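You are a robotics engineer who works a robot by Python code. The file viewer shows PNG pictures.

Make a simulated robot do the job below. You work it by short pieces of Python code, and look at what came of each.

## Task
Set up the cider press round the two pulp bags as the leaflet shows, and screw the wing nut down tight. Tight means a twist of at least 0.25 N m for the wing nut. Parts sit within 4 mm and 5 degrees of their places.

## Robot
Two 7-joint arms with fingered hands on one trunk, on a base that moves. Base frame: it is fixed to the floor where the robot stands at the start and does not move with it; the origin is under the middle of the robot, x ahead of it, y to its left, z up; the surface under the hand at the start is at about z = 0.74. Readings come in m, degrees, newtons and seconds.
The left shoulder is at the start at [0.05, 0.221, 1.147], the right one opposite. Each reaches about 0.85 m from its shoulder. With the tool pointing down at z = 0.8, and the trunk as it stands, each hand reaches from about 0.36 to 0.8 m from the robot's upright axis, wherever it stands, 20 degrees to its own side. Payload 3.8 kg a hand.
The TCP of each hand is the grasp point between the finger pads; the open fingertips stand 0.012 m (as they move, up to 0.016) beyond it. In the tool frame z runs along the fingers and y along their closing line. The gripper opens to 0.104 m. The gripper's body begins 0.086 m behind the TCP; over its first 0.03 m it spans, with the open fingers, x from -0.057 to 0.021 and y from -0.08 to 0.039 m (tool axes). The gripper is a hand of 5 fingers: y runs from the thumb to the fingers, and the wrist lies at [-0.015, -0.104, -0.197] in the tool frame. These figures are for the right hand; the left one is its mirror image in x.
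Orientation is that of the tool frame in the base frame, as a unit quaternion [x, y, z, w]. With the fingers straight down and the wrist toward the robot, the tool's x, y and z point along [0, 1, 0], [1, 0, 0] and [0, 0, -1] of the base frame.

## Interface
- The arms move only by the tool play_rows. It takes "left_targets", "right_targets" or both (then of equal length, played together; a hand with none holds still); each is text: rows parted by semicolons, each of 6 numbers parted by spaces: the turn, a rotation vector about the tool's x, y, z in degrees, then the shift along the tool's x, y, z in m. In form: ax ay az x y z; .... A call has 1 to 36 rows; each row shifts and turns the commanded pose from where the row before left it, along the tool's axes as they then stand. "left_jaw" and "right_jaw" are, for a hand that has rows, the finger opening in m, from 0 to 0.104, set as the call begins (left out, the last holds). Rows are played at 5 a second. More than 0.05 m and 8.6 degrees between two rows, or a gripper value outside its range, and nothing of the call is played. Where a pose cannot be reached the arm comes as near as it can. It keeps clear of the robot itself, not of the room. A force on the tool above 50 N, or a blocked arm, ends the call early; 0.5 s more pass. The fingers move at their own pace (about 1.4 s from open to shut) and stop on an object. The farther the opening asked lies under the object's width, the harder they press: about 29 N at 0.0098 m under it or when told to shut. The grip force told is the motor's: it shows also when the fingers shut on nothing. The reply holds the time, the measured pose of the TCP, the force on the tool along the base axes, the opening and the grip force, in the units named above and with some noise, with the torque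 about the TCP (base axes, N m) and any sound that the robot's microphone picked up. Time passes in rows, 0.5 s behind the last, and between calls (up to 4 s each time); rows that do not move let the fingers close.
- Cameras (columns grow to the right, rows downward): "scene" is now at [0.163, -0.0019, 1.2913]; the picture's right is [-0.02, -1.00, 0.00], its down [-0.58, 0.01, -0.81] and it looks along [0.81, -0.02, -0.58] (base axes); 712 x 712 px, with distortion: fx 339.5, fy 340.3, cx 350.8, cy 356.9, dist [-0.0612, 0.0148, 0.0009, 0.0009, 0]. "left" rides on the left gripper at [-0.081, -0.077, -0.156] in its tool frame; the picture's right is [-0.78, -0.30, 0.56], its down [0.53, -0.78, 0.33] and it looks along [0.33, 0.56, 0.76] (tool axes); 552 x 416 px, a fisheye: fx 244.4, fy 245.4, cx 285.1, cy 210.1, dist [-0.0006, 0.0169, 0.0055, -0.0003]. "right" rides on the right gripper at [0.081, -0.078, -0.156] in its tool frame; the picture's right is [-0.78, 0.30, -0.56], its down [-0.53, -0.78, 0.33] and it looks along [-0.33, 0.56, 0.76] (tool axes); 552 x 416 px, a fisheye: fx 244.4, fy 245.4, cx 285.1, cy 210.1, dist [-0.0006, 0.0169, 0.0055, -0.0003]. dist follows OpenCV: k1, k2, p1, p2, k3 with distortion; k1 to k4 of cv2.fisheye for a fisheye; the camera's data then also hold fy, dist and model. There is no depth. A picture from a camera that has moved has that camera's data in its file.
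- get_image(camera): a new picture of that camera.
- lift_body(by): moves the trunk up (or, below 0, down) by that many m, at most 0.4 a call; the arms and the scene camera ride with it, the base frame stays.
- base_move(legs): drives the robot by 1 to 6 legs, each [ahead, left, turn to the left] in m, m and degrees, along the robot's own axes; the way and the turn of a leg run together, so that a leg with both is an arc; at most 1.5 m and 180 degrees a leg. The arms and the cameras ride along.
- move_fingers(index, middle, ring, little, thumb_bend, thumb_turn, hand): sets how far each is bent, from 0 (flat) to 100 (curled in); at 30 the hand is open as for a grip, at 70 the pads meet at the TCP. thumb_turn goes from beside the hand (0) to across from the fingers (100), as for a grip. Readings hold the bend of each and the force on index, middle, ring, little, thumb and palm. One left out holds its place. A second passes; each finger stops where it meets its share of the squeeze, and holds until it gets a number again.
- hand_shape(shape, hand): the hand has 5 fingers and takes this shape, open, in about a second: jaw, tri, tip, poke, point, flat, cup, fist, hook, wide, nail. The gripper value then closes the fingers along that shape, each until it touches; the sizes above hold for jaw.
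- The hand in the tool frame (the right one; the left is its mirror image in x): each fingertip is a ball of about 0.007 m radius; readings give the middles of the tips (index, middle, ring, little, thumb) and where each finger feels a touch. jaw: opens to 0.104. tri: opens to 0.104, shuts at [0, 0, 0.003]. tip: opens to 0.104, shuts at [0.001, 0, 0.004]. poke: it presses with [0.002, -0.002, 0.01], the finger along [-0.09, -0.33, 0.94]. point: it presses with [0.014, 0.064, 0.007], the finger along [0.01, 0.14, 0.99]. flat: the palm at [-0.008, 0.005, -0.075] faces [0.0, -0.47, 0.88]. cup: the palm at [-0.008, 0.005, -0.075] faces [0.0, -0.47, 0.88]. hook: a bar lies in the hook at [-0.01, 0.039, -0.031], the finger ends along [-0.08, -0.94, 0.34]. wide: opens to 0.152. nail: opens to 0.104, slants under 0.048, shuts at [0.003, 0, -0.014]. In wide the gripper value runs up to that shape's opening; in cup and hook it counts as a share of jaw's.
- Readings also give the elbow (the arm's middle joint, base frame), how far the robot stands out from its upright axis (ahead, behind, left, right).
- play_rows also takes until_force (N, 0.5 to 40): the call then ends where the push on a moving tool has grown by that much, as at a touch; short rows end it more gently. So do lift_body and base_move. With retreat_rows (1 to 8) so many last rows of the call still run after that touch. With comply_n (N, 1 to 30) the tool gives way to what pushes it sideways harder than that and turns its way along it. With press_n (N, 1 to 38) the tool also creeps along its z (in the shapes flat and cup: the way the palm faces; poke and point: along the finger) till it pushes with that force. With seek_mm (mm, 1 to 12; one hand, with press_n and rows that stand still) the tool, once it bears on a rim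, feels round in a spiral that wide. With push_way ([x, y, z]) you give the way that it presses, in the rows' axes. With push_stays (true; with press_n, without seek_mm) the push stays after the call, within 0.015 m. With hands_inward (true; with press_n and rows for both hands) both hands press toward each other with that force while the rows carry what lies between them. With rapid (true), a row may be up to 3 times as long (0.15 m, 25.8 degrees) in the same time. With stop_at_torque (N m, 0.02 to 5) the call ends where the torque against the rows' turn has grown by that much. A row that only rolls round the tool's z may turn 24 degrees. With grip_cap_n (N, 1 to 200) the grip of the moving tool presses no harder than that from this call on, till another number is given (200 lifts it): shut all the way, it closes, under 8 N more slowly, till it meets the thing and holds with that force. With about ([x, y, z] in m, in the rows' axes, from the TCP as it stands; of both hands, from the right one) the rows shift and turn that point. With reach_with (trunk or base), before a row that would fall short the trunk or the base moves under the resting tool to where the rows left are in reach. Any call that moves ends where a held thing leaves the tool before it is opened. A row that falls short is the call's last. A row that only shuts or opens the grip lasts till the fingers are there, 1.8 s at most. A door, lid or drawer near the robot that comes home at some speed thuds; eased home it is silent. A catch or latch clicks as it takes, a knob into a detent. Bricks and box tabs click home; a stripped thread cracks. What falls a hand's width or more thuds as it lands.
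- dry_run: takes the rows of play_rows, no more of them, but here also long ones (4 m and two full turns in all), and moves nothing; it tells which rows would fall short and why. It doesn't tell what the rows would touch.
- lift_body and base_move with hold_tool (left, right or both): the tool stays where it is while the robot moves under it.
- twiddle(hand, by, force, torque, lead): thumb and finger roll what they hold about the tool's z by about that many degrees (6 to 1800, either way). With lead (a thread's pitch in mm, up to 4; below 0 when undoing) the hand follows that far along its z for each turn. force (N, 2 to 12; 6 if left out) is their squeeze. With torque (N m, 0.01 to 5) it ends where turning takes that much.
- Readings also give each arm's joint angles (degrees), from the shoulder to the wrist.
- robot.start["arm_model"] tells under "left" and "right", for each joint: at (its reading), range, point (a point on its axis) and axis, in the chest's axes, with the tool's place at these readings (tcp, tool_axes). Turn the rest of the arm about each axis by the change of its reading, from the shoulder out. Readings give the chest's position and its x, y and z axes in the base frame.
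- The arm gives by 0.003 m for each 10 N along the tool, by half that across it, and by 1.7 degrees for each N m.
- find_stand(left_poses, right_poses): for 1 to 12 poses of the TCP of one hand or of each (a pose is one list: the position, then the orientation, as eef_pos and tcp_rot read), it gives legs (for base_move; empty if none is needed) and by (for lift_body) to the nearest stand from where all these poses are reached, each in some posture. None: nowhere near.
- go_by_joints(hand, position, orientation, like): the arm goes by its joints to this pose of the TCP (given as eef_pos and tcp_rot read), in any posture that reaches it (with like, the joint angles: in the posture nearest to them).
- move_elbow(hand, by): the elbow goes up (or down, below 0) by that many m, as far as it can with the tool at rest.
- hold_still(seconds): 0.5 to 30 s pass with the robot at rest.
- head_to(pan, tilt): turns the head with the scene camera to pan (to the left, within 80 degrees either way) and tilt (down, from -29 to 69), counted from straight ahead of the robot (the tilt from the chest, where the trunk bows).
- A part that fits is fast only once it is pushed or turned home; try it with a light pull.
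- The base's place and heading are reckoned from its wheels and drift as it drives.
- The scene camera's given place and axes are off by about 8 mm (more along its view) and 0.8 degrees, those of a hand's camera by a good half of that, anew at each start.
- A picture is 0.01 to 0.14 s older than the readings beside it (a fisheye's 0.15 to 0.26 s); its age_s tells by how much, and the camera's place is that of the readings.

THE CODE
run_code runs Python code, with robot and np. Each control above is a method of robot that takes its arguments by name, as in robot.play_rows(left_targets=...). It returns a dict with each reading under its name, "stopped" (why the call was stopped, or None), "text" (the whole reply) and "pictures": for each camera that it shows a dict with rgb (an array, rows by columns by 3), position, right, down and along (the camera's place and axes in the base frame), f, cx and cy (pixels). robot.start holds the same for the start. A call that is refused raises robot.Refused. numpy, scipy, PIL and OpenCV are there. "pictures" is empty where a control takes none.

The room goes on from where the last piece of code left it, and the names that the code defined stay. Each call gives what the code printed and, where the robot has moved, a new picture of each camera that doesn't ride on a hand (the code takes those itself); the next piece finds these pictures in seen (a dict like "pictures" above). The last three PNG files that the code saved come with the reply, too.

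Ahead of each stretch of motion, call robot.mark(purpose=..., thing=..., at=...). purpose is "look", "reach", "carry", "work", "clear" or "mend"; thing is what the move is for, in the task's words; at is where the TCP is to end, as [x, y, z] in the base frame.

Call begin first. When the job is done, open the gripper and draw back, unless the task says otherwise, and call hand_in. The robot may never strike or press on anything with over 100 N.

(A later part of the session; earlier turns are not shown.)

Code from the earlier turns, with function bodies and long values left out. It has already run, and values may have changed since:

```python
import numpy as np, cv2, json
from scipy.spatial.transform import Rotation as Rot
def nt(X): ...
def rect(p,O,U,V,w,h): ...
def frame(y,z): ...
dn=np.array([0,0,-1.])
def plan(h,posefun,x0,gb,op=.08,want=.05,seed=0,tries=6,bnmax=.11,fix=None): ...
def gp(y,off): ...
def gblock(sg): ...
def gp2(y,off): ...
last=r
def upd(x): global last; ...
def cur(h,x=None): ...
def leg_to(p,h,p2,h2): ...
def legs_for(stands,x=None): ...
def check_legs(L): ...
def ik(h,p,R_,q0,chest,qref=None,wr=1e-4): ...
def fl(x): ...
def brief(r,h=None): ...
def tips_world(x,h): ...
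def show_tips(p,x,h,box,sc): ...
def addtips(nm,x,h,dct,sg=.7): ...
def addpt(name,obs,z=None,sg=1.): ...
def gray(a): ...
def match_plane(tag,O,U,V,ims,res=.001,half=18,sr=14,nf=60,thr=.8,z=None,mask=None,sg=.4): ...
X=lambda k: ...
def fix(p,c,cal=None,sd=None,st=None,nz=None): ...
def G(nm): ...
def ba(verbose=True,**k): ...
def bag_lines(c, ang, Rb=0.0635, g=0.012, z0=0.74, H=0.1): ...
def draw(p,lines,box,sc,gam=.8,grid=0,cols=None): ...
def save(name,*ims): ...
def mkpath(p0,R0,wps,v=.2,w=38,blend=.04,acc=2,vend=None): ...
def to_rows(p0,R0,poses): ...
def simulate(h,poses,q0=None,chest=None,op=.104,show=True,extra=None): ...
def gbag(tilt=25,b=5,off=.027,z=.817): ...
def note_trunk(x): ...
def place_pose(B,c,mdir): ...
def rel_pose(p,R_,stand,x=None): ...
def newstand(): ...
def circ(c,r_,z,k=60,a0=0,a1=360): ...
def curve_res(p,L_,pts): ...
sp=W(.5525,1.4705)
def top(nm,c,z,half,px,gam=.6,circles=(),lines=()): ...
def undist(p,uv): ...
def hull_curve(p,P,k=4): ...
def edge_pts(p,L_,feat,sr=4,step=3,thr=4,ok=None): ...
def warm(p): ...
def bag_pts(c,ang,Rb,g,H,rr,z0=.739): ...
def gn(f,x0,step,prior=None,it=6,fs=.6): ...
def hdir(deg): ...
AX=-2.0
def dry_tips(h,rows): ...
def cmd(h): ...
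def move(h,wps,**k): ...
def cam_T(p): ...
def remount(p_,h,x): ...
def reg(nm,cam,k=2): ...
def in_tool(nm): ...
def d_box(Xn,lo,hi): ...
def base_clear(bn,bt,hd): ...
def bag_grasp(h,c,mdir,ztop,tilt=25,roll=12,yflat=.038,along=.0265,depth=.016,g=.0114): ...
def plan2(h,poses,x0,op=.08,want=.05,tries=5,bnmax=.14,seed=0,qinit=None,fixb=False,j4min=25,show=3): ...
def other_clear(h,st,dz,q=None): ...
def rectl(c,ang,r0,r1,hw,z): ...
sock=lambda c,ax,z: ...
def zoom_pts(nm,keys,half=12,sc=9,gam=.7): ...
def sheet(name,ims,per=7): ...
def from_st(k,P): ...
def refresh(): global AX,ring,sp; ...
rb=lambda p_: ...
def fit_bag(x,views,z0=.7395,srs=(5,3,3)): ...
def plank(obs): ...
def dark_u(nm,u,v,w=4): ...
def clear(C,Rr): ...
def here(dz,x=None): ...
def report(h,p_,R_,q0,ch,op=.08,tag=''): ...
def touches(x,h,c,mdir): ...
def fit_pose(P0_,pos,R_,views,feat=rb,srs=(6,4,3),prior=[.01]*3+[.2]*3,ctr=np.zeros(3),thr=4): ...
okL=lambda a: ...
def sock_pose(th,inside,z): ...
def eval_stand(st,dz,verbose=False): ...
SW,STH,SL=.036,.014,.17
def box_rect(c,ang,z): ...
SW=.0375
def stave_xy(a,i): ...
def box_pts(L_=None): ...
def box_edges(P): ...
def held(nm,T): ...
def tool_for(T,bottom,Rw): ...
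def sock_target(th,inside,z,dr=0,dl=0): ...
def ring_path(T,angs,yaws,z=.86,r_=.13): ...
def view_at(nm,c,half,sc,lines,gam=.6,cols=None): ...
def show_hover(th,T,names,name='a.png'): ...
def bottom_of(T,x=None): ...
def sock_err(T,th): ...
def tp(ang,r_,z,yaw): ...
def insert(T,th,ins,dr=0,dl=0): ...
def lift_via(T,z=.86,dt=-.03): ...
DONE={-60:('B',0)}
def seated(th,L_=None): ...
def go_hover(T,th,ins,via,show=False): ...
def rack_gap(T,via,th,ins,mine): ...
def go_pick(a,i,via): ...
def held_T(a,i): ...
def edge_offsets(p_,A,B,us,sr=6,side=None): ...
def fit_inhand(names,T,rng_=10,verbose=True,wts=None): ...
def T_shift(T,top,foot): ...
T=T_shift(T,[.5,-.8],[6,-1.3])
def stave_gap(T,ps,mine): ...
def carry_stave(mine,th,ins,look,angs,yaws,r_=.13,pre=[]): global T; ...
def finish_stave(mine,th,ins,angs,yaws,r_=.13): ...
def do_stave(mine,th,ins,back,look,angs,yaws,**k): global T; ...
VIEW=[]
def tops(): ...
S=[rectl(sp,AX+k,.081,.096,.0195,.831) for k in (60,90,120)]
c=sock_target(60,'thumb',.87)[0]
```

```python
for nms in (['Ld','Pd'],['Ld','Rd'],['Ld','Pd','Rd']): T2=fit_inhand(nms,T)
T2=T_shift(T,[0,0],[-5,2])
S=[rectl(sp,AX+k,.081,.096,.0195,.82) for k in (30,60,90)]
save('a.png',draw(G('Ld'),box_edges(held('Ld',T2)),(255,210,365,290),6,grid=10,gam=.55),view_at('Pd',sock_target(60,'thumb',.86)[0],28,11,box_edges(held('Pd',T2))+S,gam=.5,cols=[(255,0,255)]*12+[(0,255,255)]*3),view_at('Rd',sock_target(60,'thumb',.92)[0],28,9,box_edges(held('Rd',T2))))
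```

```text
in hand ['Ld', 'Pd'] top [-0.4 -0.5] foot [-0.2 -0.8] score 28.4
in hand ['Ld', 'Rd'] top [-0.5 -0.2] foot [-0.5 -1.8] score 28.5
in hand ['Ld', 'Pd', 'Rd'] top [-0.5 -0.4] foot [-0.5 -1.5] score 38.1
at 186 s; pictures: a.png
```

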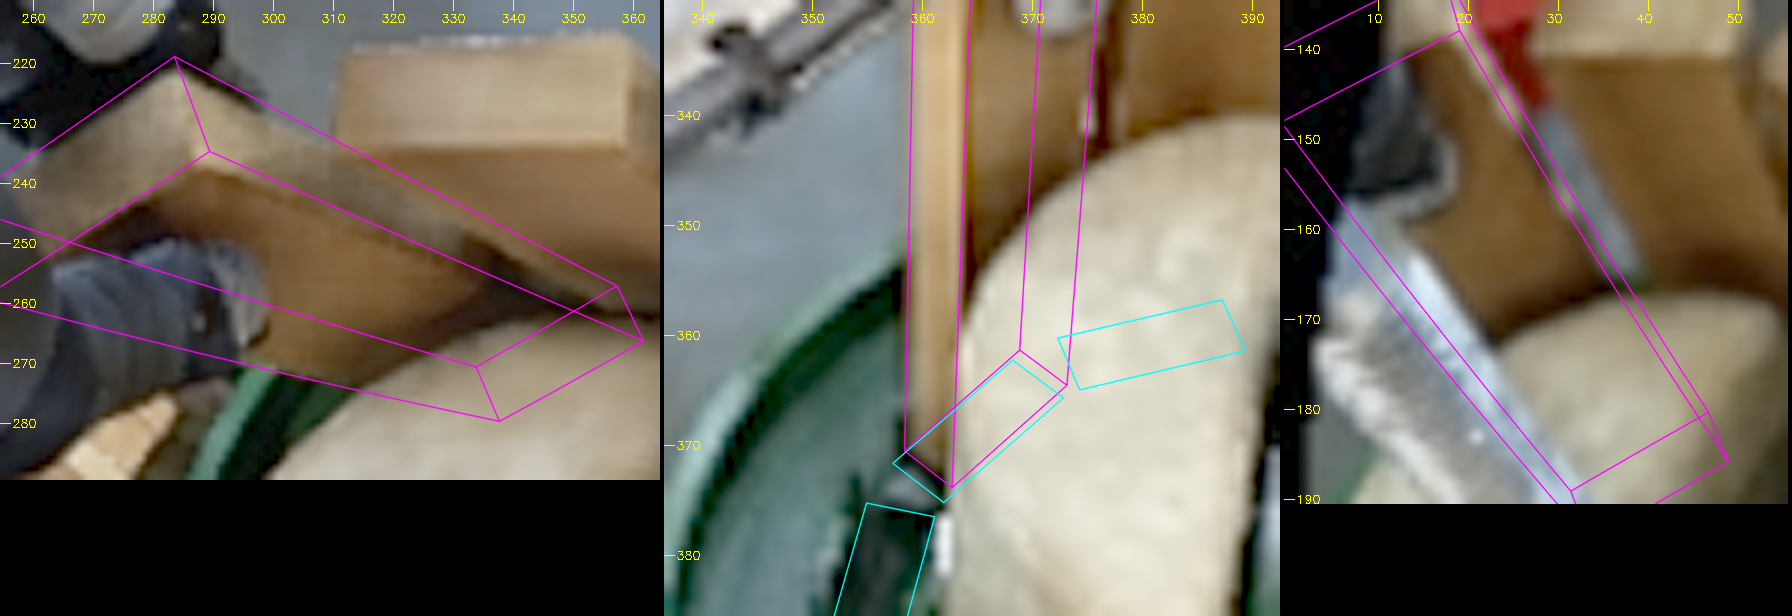

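```python
def T_yaw(T,deg): return (T[0],Rot.from_euler('z',deg,degrees=True).as_matrix()@T[1])
T=T_yaw(T_shift(T,[0,-.6],[-4,1]),2.0)
p0,Rr0=cmd('left')
r=move('left',[(p0+[0,0,.006],Rr0),tool_for(T,*sock_target(60,'thumb',.826,0,.0005))],v=.03,w=10,acc=1,quiet=True)
r=move('left',[tool_for(T,*sock_target(60,'thumb',.802,0,.0005))],v=.025,acc=0,until_force=6)
print(sock_err(T,60))
```

```text
t 188.2 stopped stopped in row 4 (left hand): the force on the tool changed by as much as was asked; the commanded pose now lies on the row's line, as far along as the tool got base [0.0309 1.4738] -8.100000000000001 chest [1.0249, 1.0621, 1.3663]
left nt [0.6024 1.5443 0.9722] F [-0.4, 0.4, 0.8] M [0.02, 0.01, 0.01] w 0.0068 g 15.9 [7.8, 7.1, 0.0, 0.0, 14.9, 0.0] q [39.5, 2.1, -35.0, 64.5, -14.5, -100.3, 92.1]
  * left_touch [[-0.0098, 0.0044, 0.004], [0.0089, 0.0051, 0.0041], None, None, [-0.0007, -0.01, 0.0031]]
  * left joints allow a turn about the tool's z of [170.0, -30.0]
  * stopped in row 4 (left hand) the force on the tool changed by as much as was asked; the commanded pose now lies on the row's line, as far along as the tool got
   off target mm [ 1.7  0.6 18.7] deg 0.13
[ 0.0013 -0.0008  0.8207]
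at 188 s; pictures: scene
```

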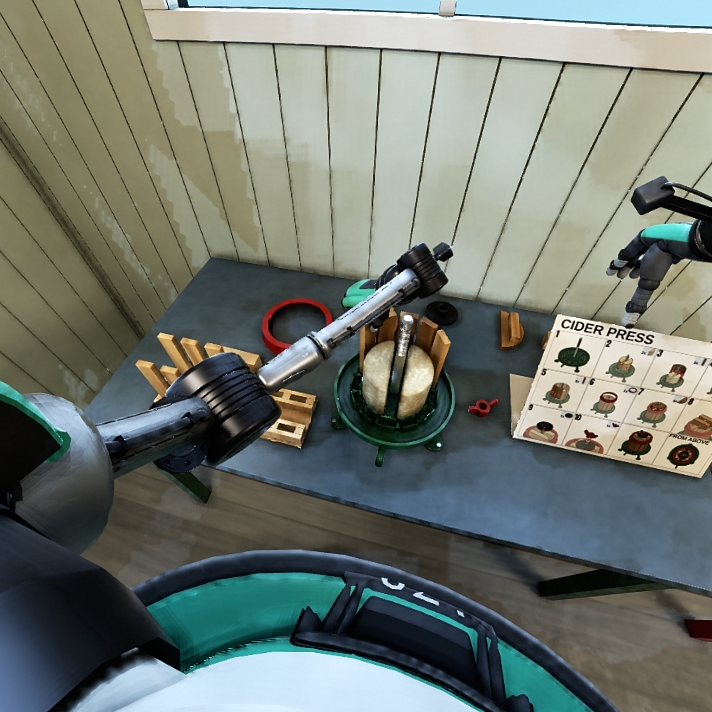

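```python
prevP=G('Pd');reg('Ld','left',3);reg('Pd','scene',4);reg('Rd','right',2)
bx=(346,356,378,388)
S=[rectl(sp,AX+k,.081,.096,.0195,.82) for k in (60,90)]
save('a.png',draw(G('P17'),[],bx,16,gam=.5,grid=5),draw(prevP,[],bx,16,gam=.5,grid=5),draw(G('Pd'),[],bx,16,gam=.5,grid=5))
def sock_view(nm,th,z,half=.034,px=420):
    c=sp+hdir(AX+th)*.0885+[0,0,z];e=hdir(AX+th);f_=hdir(AX+th+90)
    im=rect(G(nm),c+half*e+half*f_,-2*half*f_,-2*half*e,px,px);im=np.ascontiguousarray((255*(im/255.)**.5).astype(np.uint8));k=(px-1)/2/half;o=(px-1)/2
    cv2.rectangle(im,(int(o-SW/2*k),int(o-STH/2*k)),(int(o+SW/2*k),int(o+STH/2*k)),(255,0,255),1);cv2.putText(im,f'{nm} {th}',(5,15),0,.5,(0,255,255),1);return im
sheet('b.png',[sock_view('L13',k,.82) for k in (30,60,90,120)]+[sock_view('L25',k,.82) for k in (60,90,120,150)]+[sock_view('L24',k,.82) for k in (90,120,150)]+[sock_view('L26',150,.82)],4)
```

```text
at 188 s; pictures: a.png, b.png
```

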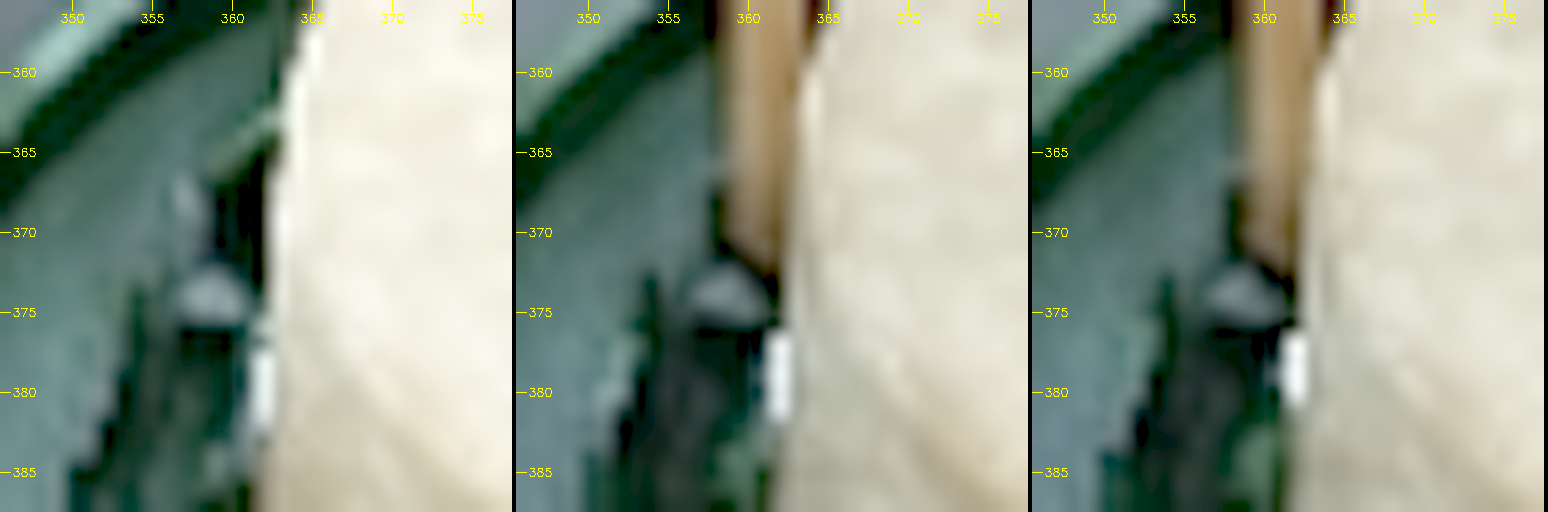

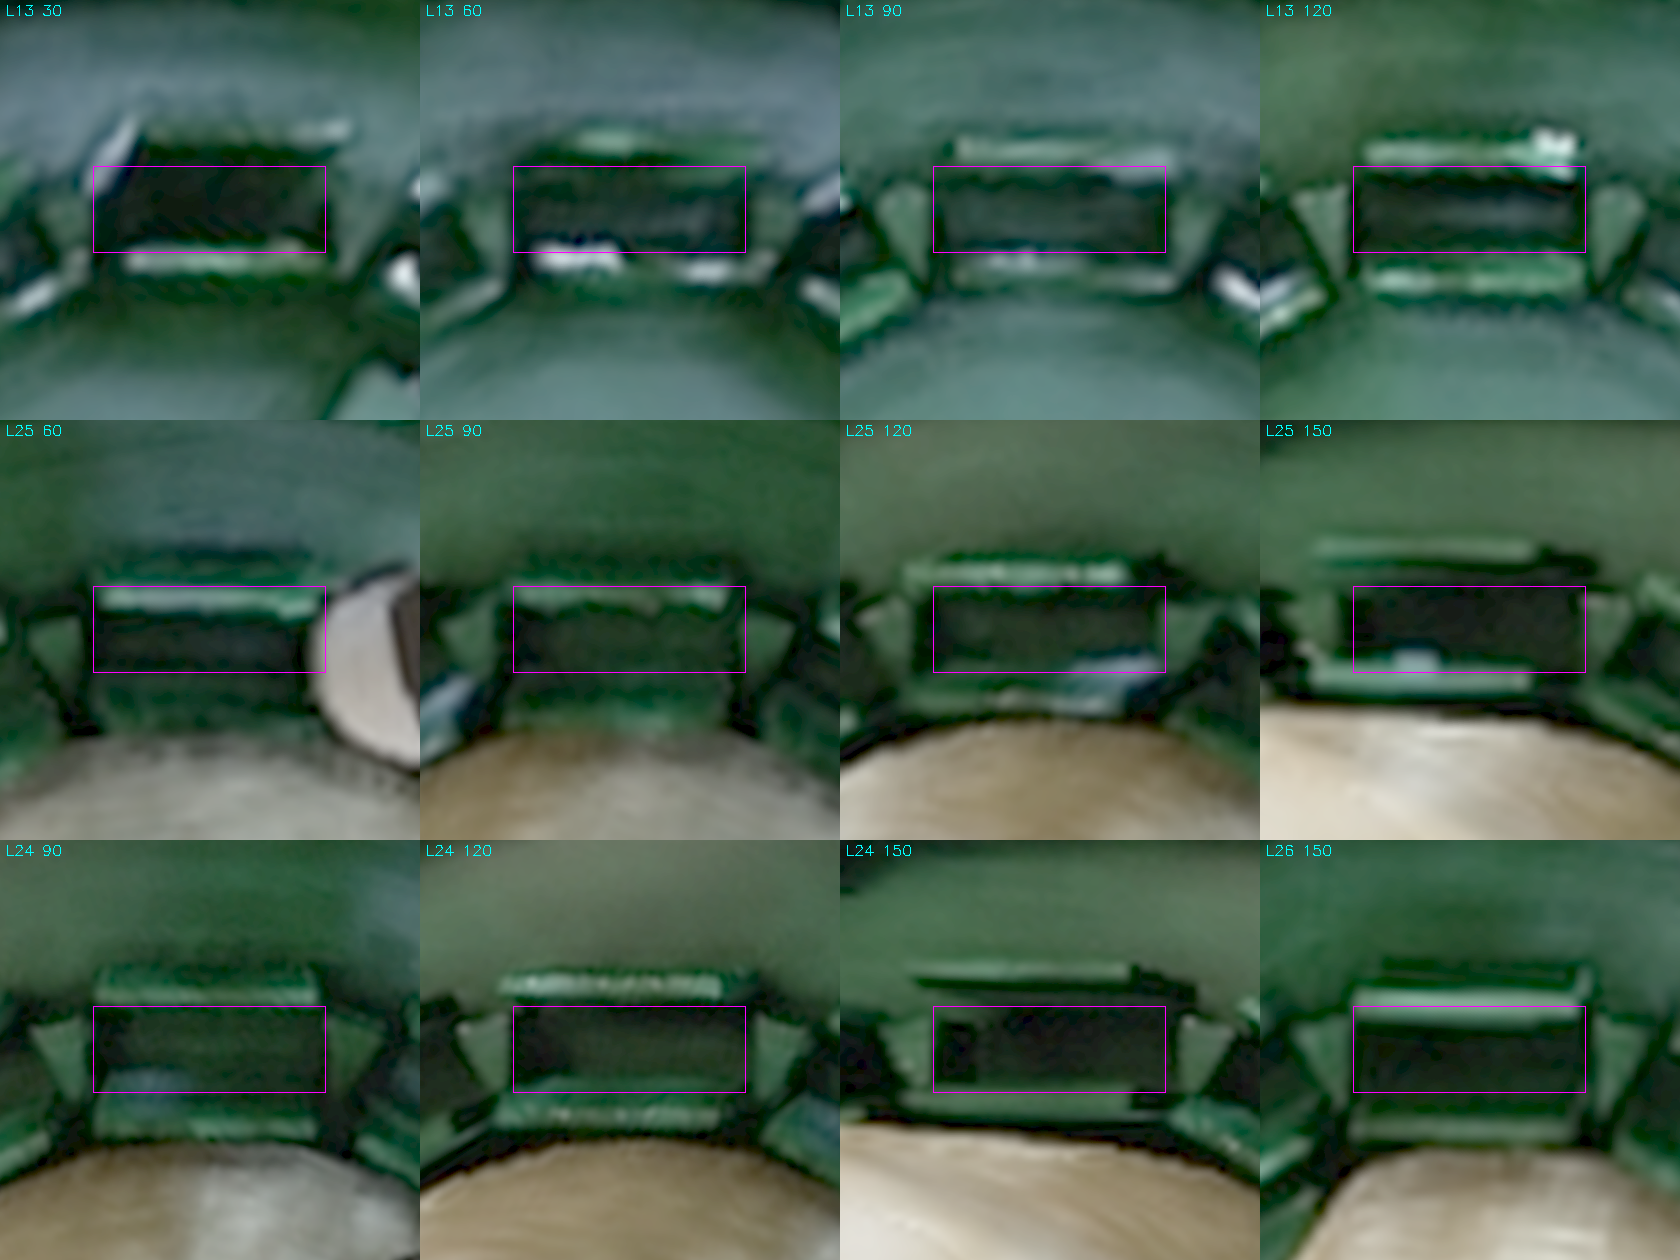

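```python
r=move('left',[tool_for(T,*sock_target(60,'thumb',.842,-.0005,.0005))],v=.04,acc=1,jaw=0.0,grip_cap_n=26)
print(sock_err(T,60))
reg('Ld','left',3);reg('Pd','scene',4);reg('Rd','right',2)
for nms in (['Ld'],['Ld','Pd'],['Ld','Pd','Rd']): T2=fit_inhand(nms,T)
save('a.png',draw(G('Ld'),box_edges(held('Ld',T)),(255,210,365,290),6,grid=10,gam=.55),view_at('Pd',sock_target(60,'thumb',.85)[0],20,16,box_edges(held('Pd',T))+S,gam=.5,cols=[(255,0,255)]*12+[(0,255,255)]*3),view_at('Rd',sock_target(60,'thumb',.92)[0],28,9,box_edges(held('Rd',T))))
```

```text
t 189.5 stopped None base [0.0308 1.4737] -8.100000000000001 chest [1.0243, 1.0628, 1.3663]
left nt [0.6013 1.5442 0.9932] F [0.1, 1.2, -0.6] M [0.01, 0.02, -0.02] w 0.0051 g 26.3 [18.3, 8.5, 0.1, 0.0, 24.3, 0.0] q [40.0, 2.5, -34.5, 67.5, -14.5, -103.3, 90.5]
  * left_touch [[-0.0018, 0.0061, 0.0046], [0.0076, 0.0025, 0.0015], None, None, [-0.0022, -0.0102, 0.0031]]
  * left joints allow a turn about the tool's z of [170.0, -40.0]
   off target mm [ 0.8  0.9 -0.3] deg 0.13
[0.0006 0.0001 0.8417]
in hand ['Ld'] top [-0.2  0.6] foot [10.5  6.2] score 22.5
in hand ['Ld', 'Pd'] top [0. 0.] foot [10.   4.8] score 31.2
in hand ['Ld', 'Pd', 'Rd'] top [0. 0.] foot [6. 4.] score 37.7
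at 189 s; pictures: scene, a.png
```

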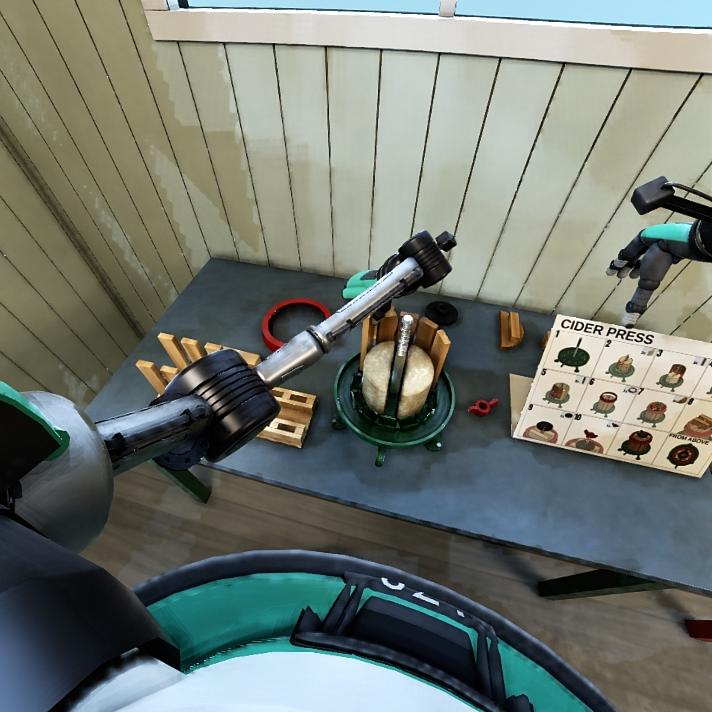

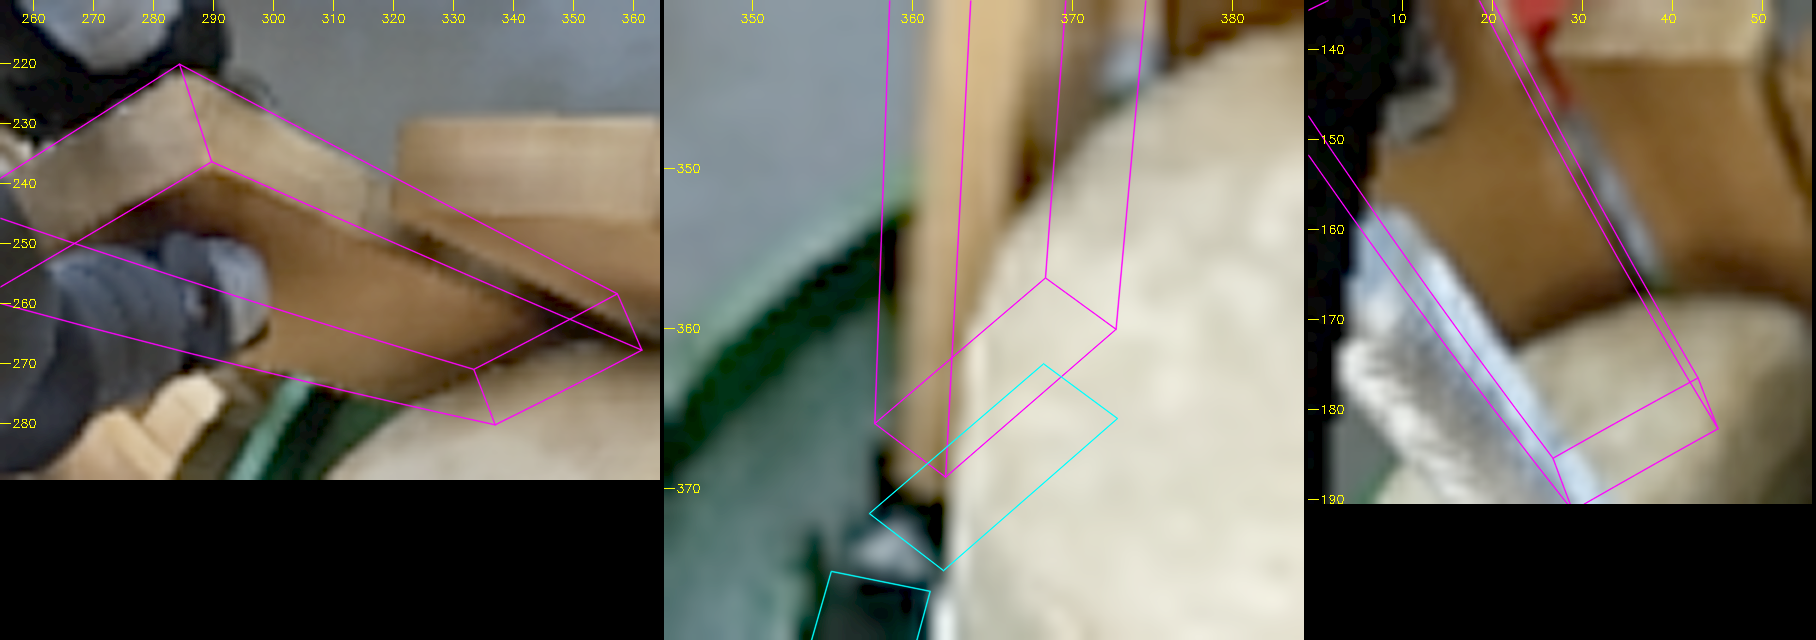

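```python
import inspect
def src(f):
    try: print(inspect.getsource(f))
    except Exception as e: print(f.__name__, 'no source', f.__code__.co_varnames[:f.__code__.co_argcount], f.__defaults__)
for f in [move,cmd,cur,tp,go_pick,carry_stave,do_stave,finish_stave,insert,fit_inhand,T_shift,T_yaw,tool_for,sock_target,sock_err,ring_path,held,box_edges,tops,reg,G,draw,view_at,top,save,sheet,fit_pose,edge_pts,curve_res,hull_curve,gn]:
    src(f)
print(T); print(VIEW)
print(last['text'][:3000])
```

```text
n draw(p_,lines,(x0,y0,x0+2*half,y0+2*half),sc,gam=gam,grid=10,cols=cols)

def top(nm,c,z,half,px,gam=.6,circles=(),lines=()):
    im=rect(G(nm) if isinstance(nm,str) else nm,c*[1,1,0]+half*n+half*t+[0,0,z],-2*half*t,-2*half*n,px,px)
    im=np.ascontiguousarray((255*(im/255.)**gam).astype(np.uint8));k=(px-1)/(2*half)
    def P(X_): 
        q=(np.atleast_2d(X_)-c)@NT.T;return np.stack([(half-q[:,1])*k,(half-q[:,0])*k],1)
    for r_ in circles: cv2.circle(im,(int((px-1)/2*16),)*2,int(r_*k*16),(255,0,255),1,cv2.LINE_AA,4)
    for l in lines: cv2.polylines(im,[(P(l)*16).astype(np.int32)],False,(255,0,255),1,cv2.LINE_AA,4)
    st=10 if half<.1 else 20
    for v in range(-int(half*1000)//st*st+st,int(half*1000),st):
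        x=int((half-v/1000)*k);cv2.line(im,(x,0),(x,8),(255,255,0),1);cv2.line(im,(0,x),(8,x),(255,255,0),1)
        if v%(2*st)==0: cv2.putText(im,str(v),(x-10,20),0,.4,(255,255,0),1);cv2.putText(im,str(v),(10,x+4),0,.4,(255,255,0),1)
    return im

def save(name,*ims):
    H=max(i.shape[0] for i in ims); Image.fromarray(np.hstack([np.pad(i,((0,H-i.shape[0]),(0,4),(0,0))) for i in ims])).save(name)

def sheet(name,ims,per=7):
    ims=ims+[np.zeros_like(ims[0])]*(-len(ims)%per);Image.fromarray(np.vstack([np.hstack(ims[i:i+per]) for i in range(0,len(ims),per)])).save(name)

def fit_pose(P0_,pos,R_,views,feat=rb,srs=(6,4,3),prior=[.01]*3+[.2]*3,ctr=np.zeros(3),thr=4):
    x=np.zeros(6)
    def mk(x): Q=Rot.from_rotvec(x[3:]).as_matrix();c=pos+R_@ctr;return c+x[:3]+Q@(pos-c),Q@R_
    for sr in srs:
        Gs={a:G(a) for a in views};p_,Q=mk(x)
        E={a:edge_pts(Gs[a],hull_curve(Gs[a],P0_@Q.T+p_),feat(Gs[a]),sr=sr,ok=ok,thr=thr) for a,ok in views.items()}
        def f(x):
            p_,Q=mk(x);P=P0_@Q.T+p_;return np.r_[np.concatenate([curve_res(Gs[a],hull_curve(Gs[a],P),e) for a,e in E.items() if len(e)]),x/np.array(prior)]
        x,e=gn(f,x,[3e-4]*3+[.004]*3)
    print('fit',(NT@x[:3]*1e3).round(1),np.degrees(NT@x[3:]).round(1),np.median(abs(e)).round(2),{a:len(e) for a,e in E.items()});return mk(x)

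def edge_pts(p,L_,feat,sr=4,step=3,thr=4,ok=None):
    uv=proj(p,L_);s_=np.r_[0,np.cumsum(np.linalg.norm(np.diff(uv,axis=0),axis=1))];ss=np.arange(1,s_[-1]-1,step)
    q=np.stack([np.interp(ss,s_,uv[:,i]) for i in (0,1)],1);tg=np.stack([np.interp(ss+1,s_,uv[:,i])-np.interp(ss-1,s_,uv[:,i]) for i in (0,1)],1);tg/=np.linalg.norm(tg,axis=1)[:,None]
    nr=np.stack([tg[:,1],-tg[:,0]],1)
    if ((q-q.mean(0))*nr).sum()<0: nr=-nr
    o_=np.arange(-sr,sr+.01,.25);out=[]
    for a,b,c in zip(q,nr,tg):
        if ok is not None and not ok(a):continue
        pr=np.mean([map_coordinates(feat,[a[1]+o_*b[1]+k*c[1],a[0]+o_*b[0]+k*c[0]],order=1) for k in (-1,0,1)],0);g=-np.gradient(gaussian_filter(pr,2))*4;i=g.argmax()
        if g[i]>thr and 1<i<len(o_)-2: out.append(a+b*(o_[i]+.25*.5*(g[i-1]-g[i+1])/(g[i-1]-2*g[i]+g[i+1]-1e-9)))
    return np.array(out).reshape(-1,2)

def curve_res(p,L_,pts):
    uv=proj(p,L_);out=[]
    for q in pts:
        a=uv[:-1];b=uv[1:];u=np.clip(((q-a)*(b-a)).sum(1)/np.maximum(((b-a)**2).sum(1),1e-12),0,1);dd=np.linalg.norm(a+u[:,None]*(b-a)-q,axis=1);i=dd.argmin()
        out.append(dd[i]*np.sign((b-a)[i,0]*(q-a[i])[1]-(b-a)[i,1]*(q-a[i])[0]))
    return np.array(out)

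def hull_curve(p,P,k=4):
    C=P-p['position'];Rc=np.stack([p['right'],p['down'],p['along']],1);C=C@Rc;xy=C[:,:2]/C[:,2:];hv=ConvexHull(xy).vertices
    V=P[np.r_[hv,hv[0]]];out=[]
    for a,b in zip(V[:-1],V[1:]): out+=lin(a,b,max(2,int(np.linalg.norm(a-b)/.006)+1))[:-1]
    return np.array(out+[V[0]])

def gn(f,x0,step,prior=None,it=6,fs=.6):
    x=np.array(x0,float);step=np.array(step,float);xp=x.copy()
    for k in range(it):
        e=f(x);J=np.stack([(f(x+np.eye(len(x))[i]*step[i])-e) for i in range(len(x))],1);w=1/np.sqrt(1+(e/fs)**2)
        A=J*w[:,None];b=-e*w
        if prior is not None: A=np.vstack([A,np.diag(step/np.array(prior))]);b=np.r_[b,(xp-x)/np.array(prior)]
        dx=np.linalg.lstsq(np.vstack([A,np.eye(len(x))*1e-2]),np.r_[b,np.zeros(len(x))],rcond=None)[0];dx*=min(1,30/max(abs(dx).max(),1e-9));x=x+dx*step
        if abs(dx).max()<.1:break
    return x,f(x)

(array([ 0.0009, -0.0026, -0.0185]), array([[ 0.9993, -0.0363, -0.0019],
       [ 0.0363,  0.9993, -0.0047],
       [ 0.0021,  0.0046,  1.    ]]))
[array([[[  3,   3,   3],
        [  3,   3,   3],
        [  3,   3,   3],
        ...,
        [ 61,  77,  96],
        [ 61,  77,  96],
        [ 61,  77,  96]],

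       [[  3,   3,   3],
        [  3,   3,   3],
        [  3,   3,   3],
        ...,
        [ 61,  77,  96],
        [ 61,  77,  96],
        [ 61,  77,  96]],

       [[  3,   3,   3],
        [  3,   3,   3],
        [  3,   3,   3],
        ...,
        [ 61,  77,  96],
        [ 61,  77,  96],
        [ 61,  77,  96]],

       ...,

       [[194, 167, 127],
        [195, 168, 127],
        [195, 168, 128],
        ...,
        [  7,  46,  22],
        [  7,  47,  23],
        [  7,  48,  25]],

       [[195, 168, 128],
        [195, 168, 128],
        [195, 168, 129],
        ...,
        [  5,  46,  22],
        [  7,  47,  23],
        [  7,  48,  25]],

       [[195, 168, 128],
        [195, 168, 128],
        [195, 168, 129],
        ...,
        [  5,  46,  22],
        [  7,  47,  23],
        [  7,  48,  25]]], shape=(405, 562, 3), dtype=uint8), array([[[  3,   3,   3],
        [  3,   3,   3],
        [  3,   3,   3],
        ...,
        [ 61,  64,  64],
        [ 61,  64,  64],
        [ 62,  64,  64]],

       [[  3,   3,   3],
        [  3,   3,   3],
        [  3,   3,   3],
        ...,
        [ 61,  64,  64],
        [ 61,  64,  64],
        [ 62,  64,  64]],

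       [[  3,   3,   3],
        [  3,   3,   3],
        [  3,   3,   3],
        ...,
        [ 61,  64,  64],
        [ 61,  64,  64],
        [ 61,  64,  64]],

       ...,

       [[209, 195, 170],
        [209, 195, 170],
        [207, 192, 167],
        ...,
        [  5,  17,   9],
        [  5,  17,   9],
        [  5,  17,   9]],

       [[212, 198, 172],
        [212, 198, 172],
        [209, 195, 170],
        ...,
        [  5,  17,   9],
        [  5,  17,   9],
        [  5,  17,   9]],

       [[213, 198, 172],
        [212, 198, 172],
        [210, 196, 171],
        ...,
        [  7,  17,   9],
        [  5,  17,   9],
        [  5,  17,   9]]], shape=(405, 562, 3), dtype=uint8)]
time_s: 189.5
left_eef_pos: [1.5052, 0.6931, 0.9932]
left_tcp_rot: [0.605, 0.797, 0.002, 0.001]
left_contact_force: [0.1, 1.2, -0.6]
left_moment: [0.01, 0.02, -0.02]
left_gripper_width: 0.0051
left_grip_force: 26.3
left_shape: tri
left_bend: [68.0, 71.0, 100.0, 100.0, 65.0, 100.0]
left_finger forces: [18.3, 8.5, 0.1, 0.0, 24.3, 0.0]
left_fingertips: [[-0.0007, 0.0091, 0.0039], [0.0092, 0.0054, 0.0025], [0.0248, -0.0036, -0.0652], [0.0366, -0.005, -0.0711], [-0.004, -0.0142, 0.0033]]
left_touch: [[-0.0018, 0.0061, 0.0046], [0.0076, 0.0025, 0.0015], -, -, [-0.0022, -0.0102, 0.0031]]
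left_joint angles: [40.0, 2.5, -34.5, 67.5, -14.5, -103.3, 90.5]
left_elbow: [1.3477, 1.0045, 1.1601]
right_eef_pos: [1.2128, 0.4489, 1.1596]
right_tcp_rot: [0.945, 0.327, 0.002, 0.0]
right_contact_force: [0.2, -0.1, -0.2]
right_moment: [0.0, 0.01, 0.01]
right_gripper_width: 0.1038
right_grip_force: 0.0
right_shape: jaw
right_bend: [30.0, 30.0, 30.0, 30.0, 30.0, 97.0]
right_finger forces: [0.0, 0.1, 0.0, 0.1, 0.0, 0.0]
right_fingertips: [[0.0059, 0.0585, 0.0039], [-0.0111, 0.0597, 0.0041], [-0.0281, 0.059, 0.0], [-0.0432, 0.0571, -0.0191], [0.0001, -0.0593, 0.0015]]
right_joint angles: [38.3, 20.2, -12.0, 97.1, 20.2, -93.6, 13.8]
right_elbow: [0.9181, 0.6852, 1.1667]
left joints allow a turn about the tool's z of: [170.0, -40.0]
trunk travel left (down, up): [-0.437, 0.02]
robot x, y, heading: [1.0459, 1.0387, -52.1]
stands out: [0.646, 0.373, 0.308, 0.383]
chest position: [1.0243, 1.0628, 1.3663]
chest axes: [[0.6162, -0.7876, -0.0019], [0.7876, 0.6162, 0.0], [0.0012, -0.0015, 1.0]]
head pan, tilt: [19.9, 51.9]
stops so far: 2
at 189 s; pictures: none, as the robot has not moved
```

```python
reg('Lk','left',2);reg('Pk','scene',2);reg('Rk','right',2)
P_=held('Lk',T)
print(sock_err(T,60))
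a=draw(G('Lk'),box_edges(P_),(130,100,450,340),3,gam=.7)
b=view_at('Pk',P_.mean(0),60,6,box_edges(P_)+tops())
save('a.png',a,b)
save('b.png',G('Pk')['rgb'],G('Lk')['rgb'])
c=draw(G('Rk'),box_edges(P_),(0,60,200,300),4,gam=.7)
save('c.png',c,G('Rk')['rgb'])
```

```text
[0.0006 0.0001 0.8417]
at 189 s; pictures: a.png, b.png, c.png
```

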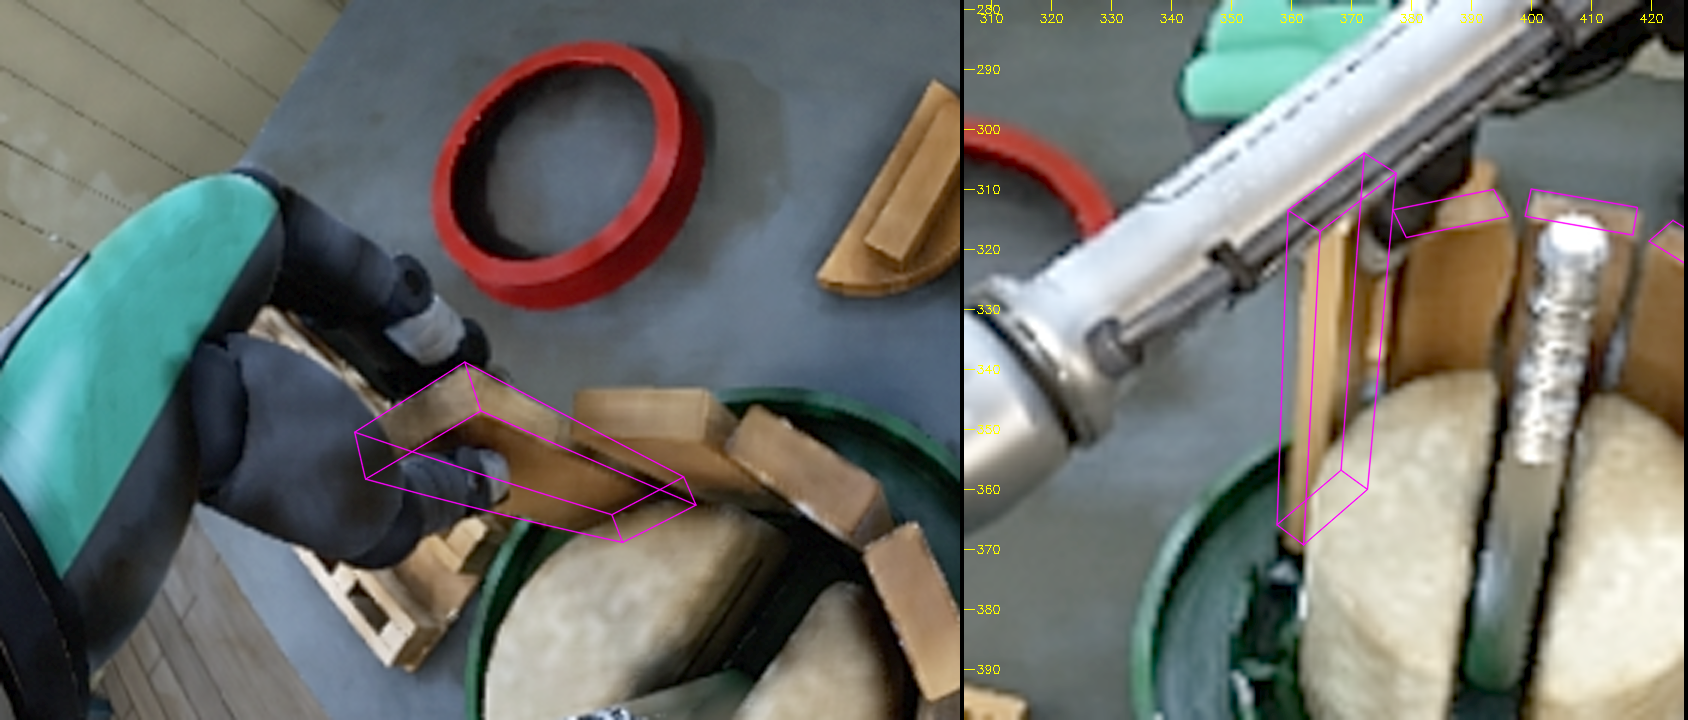

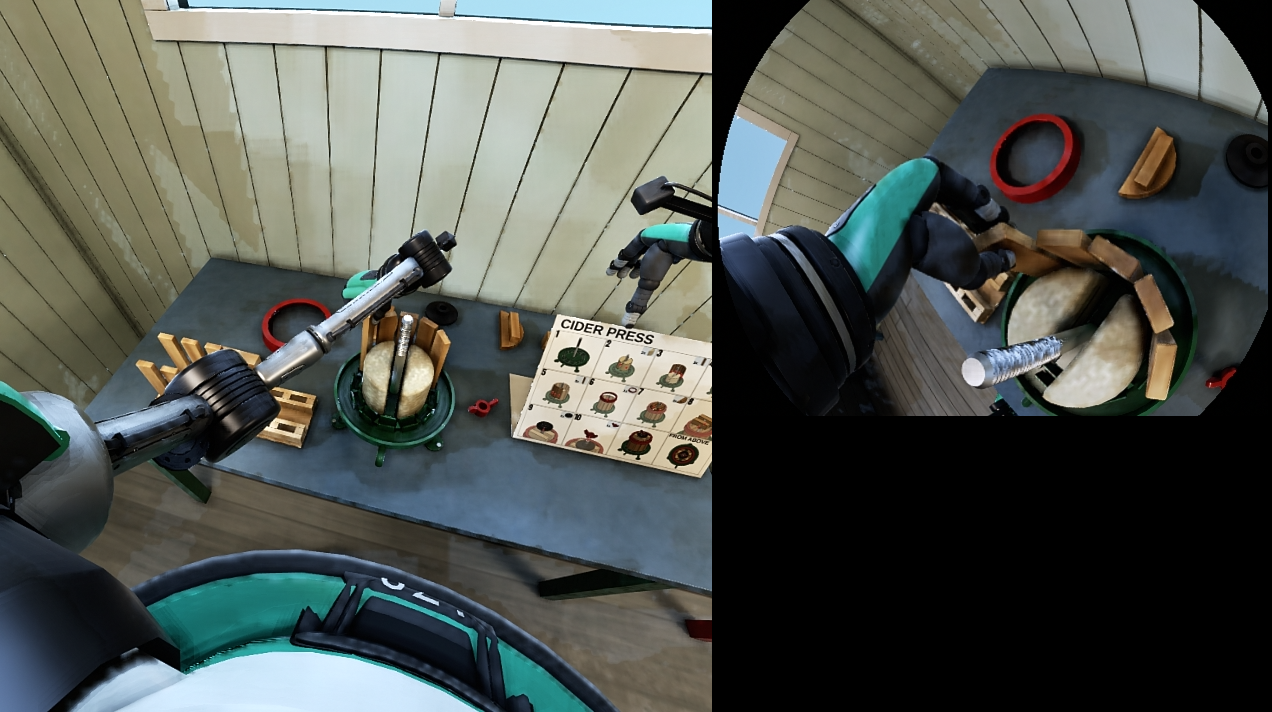

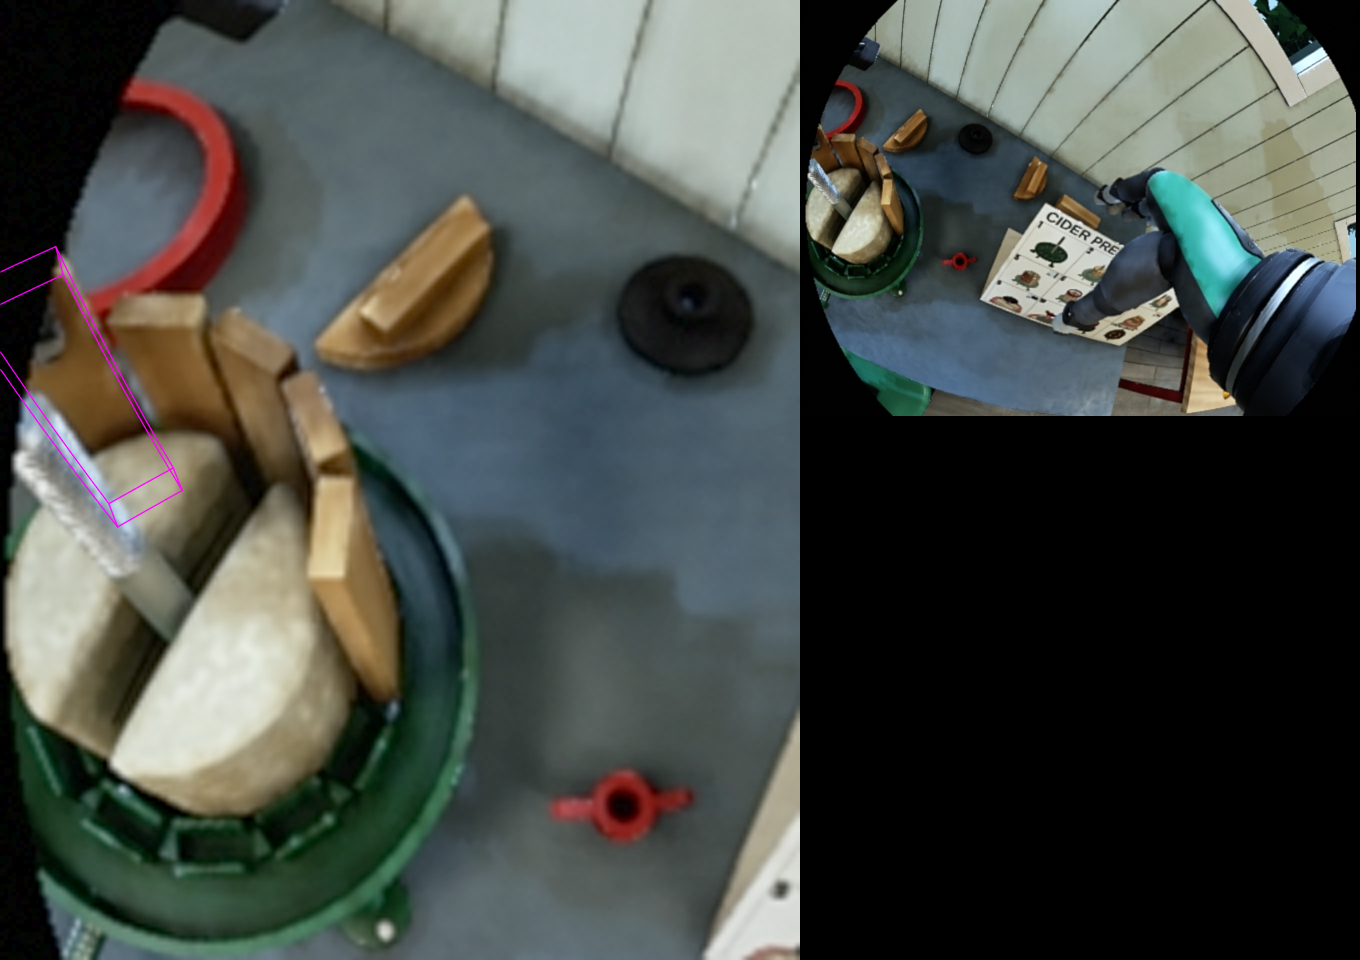

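```python
tg=tool_for(T,sp+hdir(AX+62)*.135+[0,0,.853],frame(hdir(AX+60),dn))
p0,Rr0=cmd('left');ps=mkpath(p0,Rr0,[tg],.1);simulate('left',ps,op=.014);print(stave_gap(T,ps,('B',2)))
robot.mark(purpose='mend',thing='stave',at=fl(tg[0]))
x=move('left',[tg],v=.1,start=(p0,Rr0))
reg('Lk','left',2);reg('Pk','scene',2)
Ta=fit_inhand(['Lk'],T,rng_=14);Tb=fit_inhand(['Lk','Pk'],T,rng_=14)
P_=held('Lk',T);Pb=held('Lk',Tb)
cols=[(255,0,255)]*12+[(0,255,255)]*12
a=draw(G('Lk'),box_edges(P_)+box_edges(Pb),(235,195,385,305),6,gam=.7,cols=cols)
b=view_at('Pk',P_.mean(0),45,8,box_edges(P_)+box_edges(Pb),cols=cols)
save('a.png',a,b)
save('b.png',draw(G('Lk'),[],(235,195,385,305),6,gam=.7,grid=10),view_at('Pk',P_.mean(0),45,8,[]))
```

```text
sim 5 rows; end q [  41.    7.  -32.   68.  -12. -102.   87.] err 0.0 clear leaf/wall/table/spindle [0.115 0.347 0.243 0.033]
(np.float64(0.0084), np.float64(0.2543))
t 190.9 stopped None base [0.0308 1.4737] -8.100000000000001 chest [1.0242, 1.0627, 1.3663]
left nt [0.6236 1.584  1.0037] F [0.4, 0.1, -0.3] M [-0.01, -0.01, -0.04] w 0.0038 g 26.6 [13.5, 13.7, 0.0, 0.0, 27.3, 0.0] q [41.3, 6.2, -31.7, 67.5, -12.9, -101.4, 86.5]
  * left_touch [[-0.0109, 0.0024, 0.0037], [0.0135, 0.0055, 0.0035], None, None, [0.001, -0.0094, 0.0035]]
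  * left joints allow a turn about the tool's z of [160.0, -40.0]
   off target mm [ 1.4 -1.1 -0.8] deg 0.09
in hand ['Lk'] top [1.  0.6] foot [-6.5 -6.5] score 22.4
in hand ['Lk', 'Pk'] top [1.  0.6] foot [-7.  -7.2] score 34.6
at 191 s; pictures: scene, a.png, b.png
```

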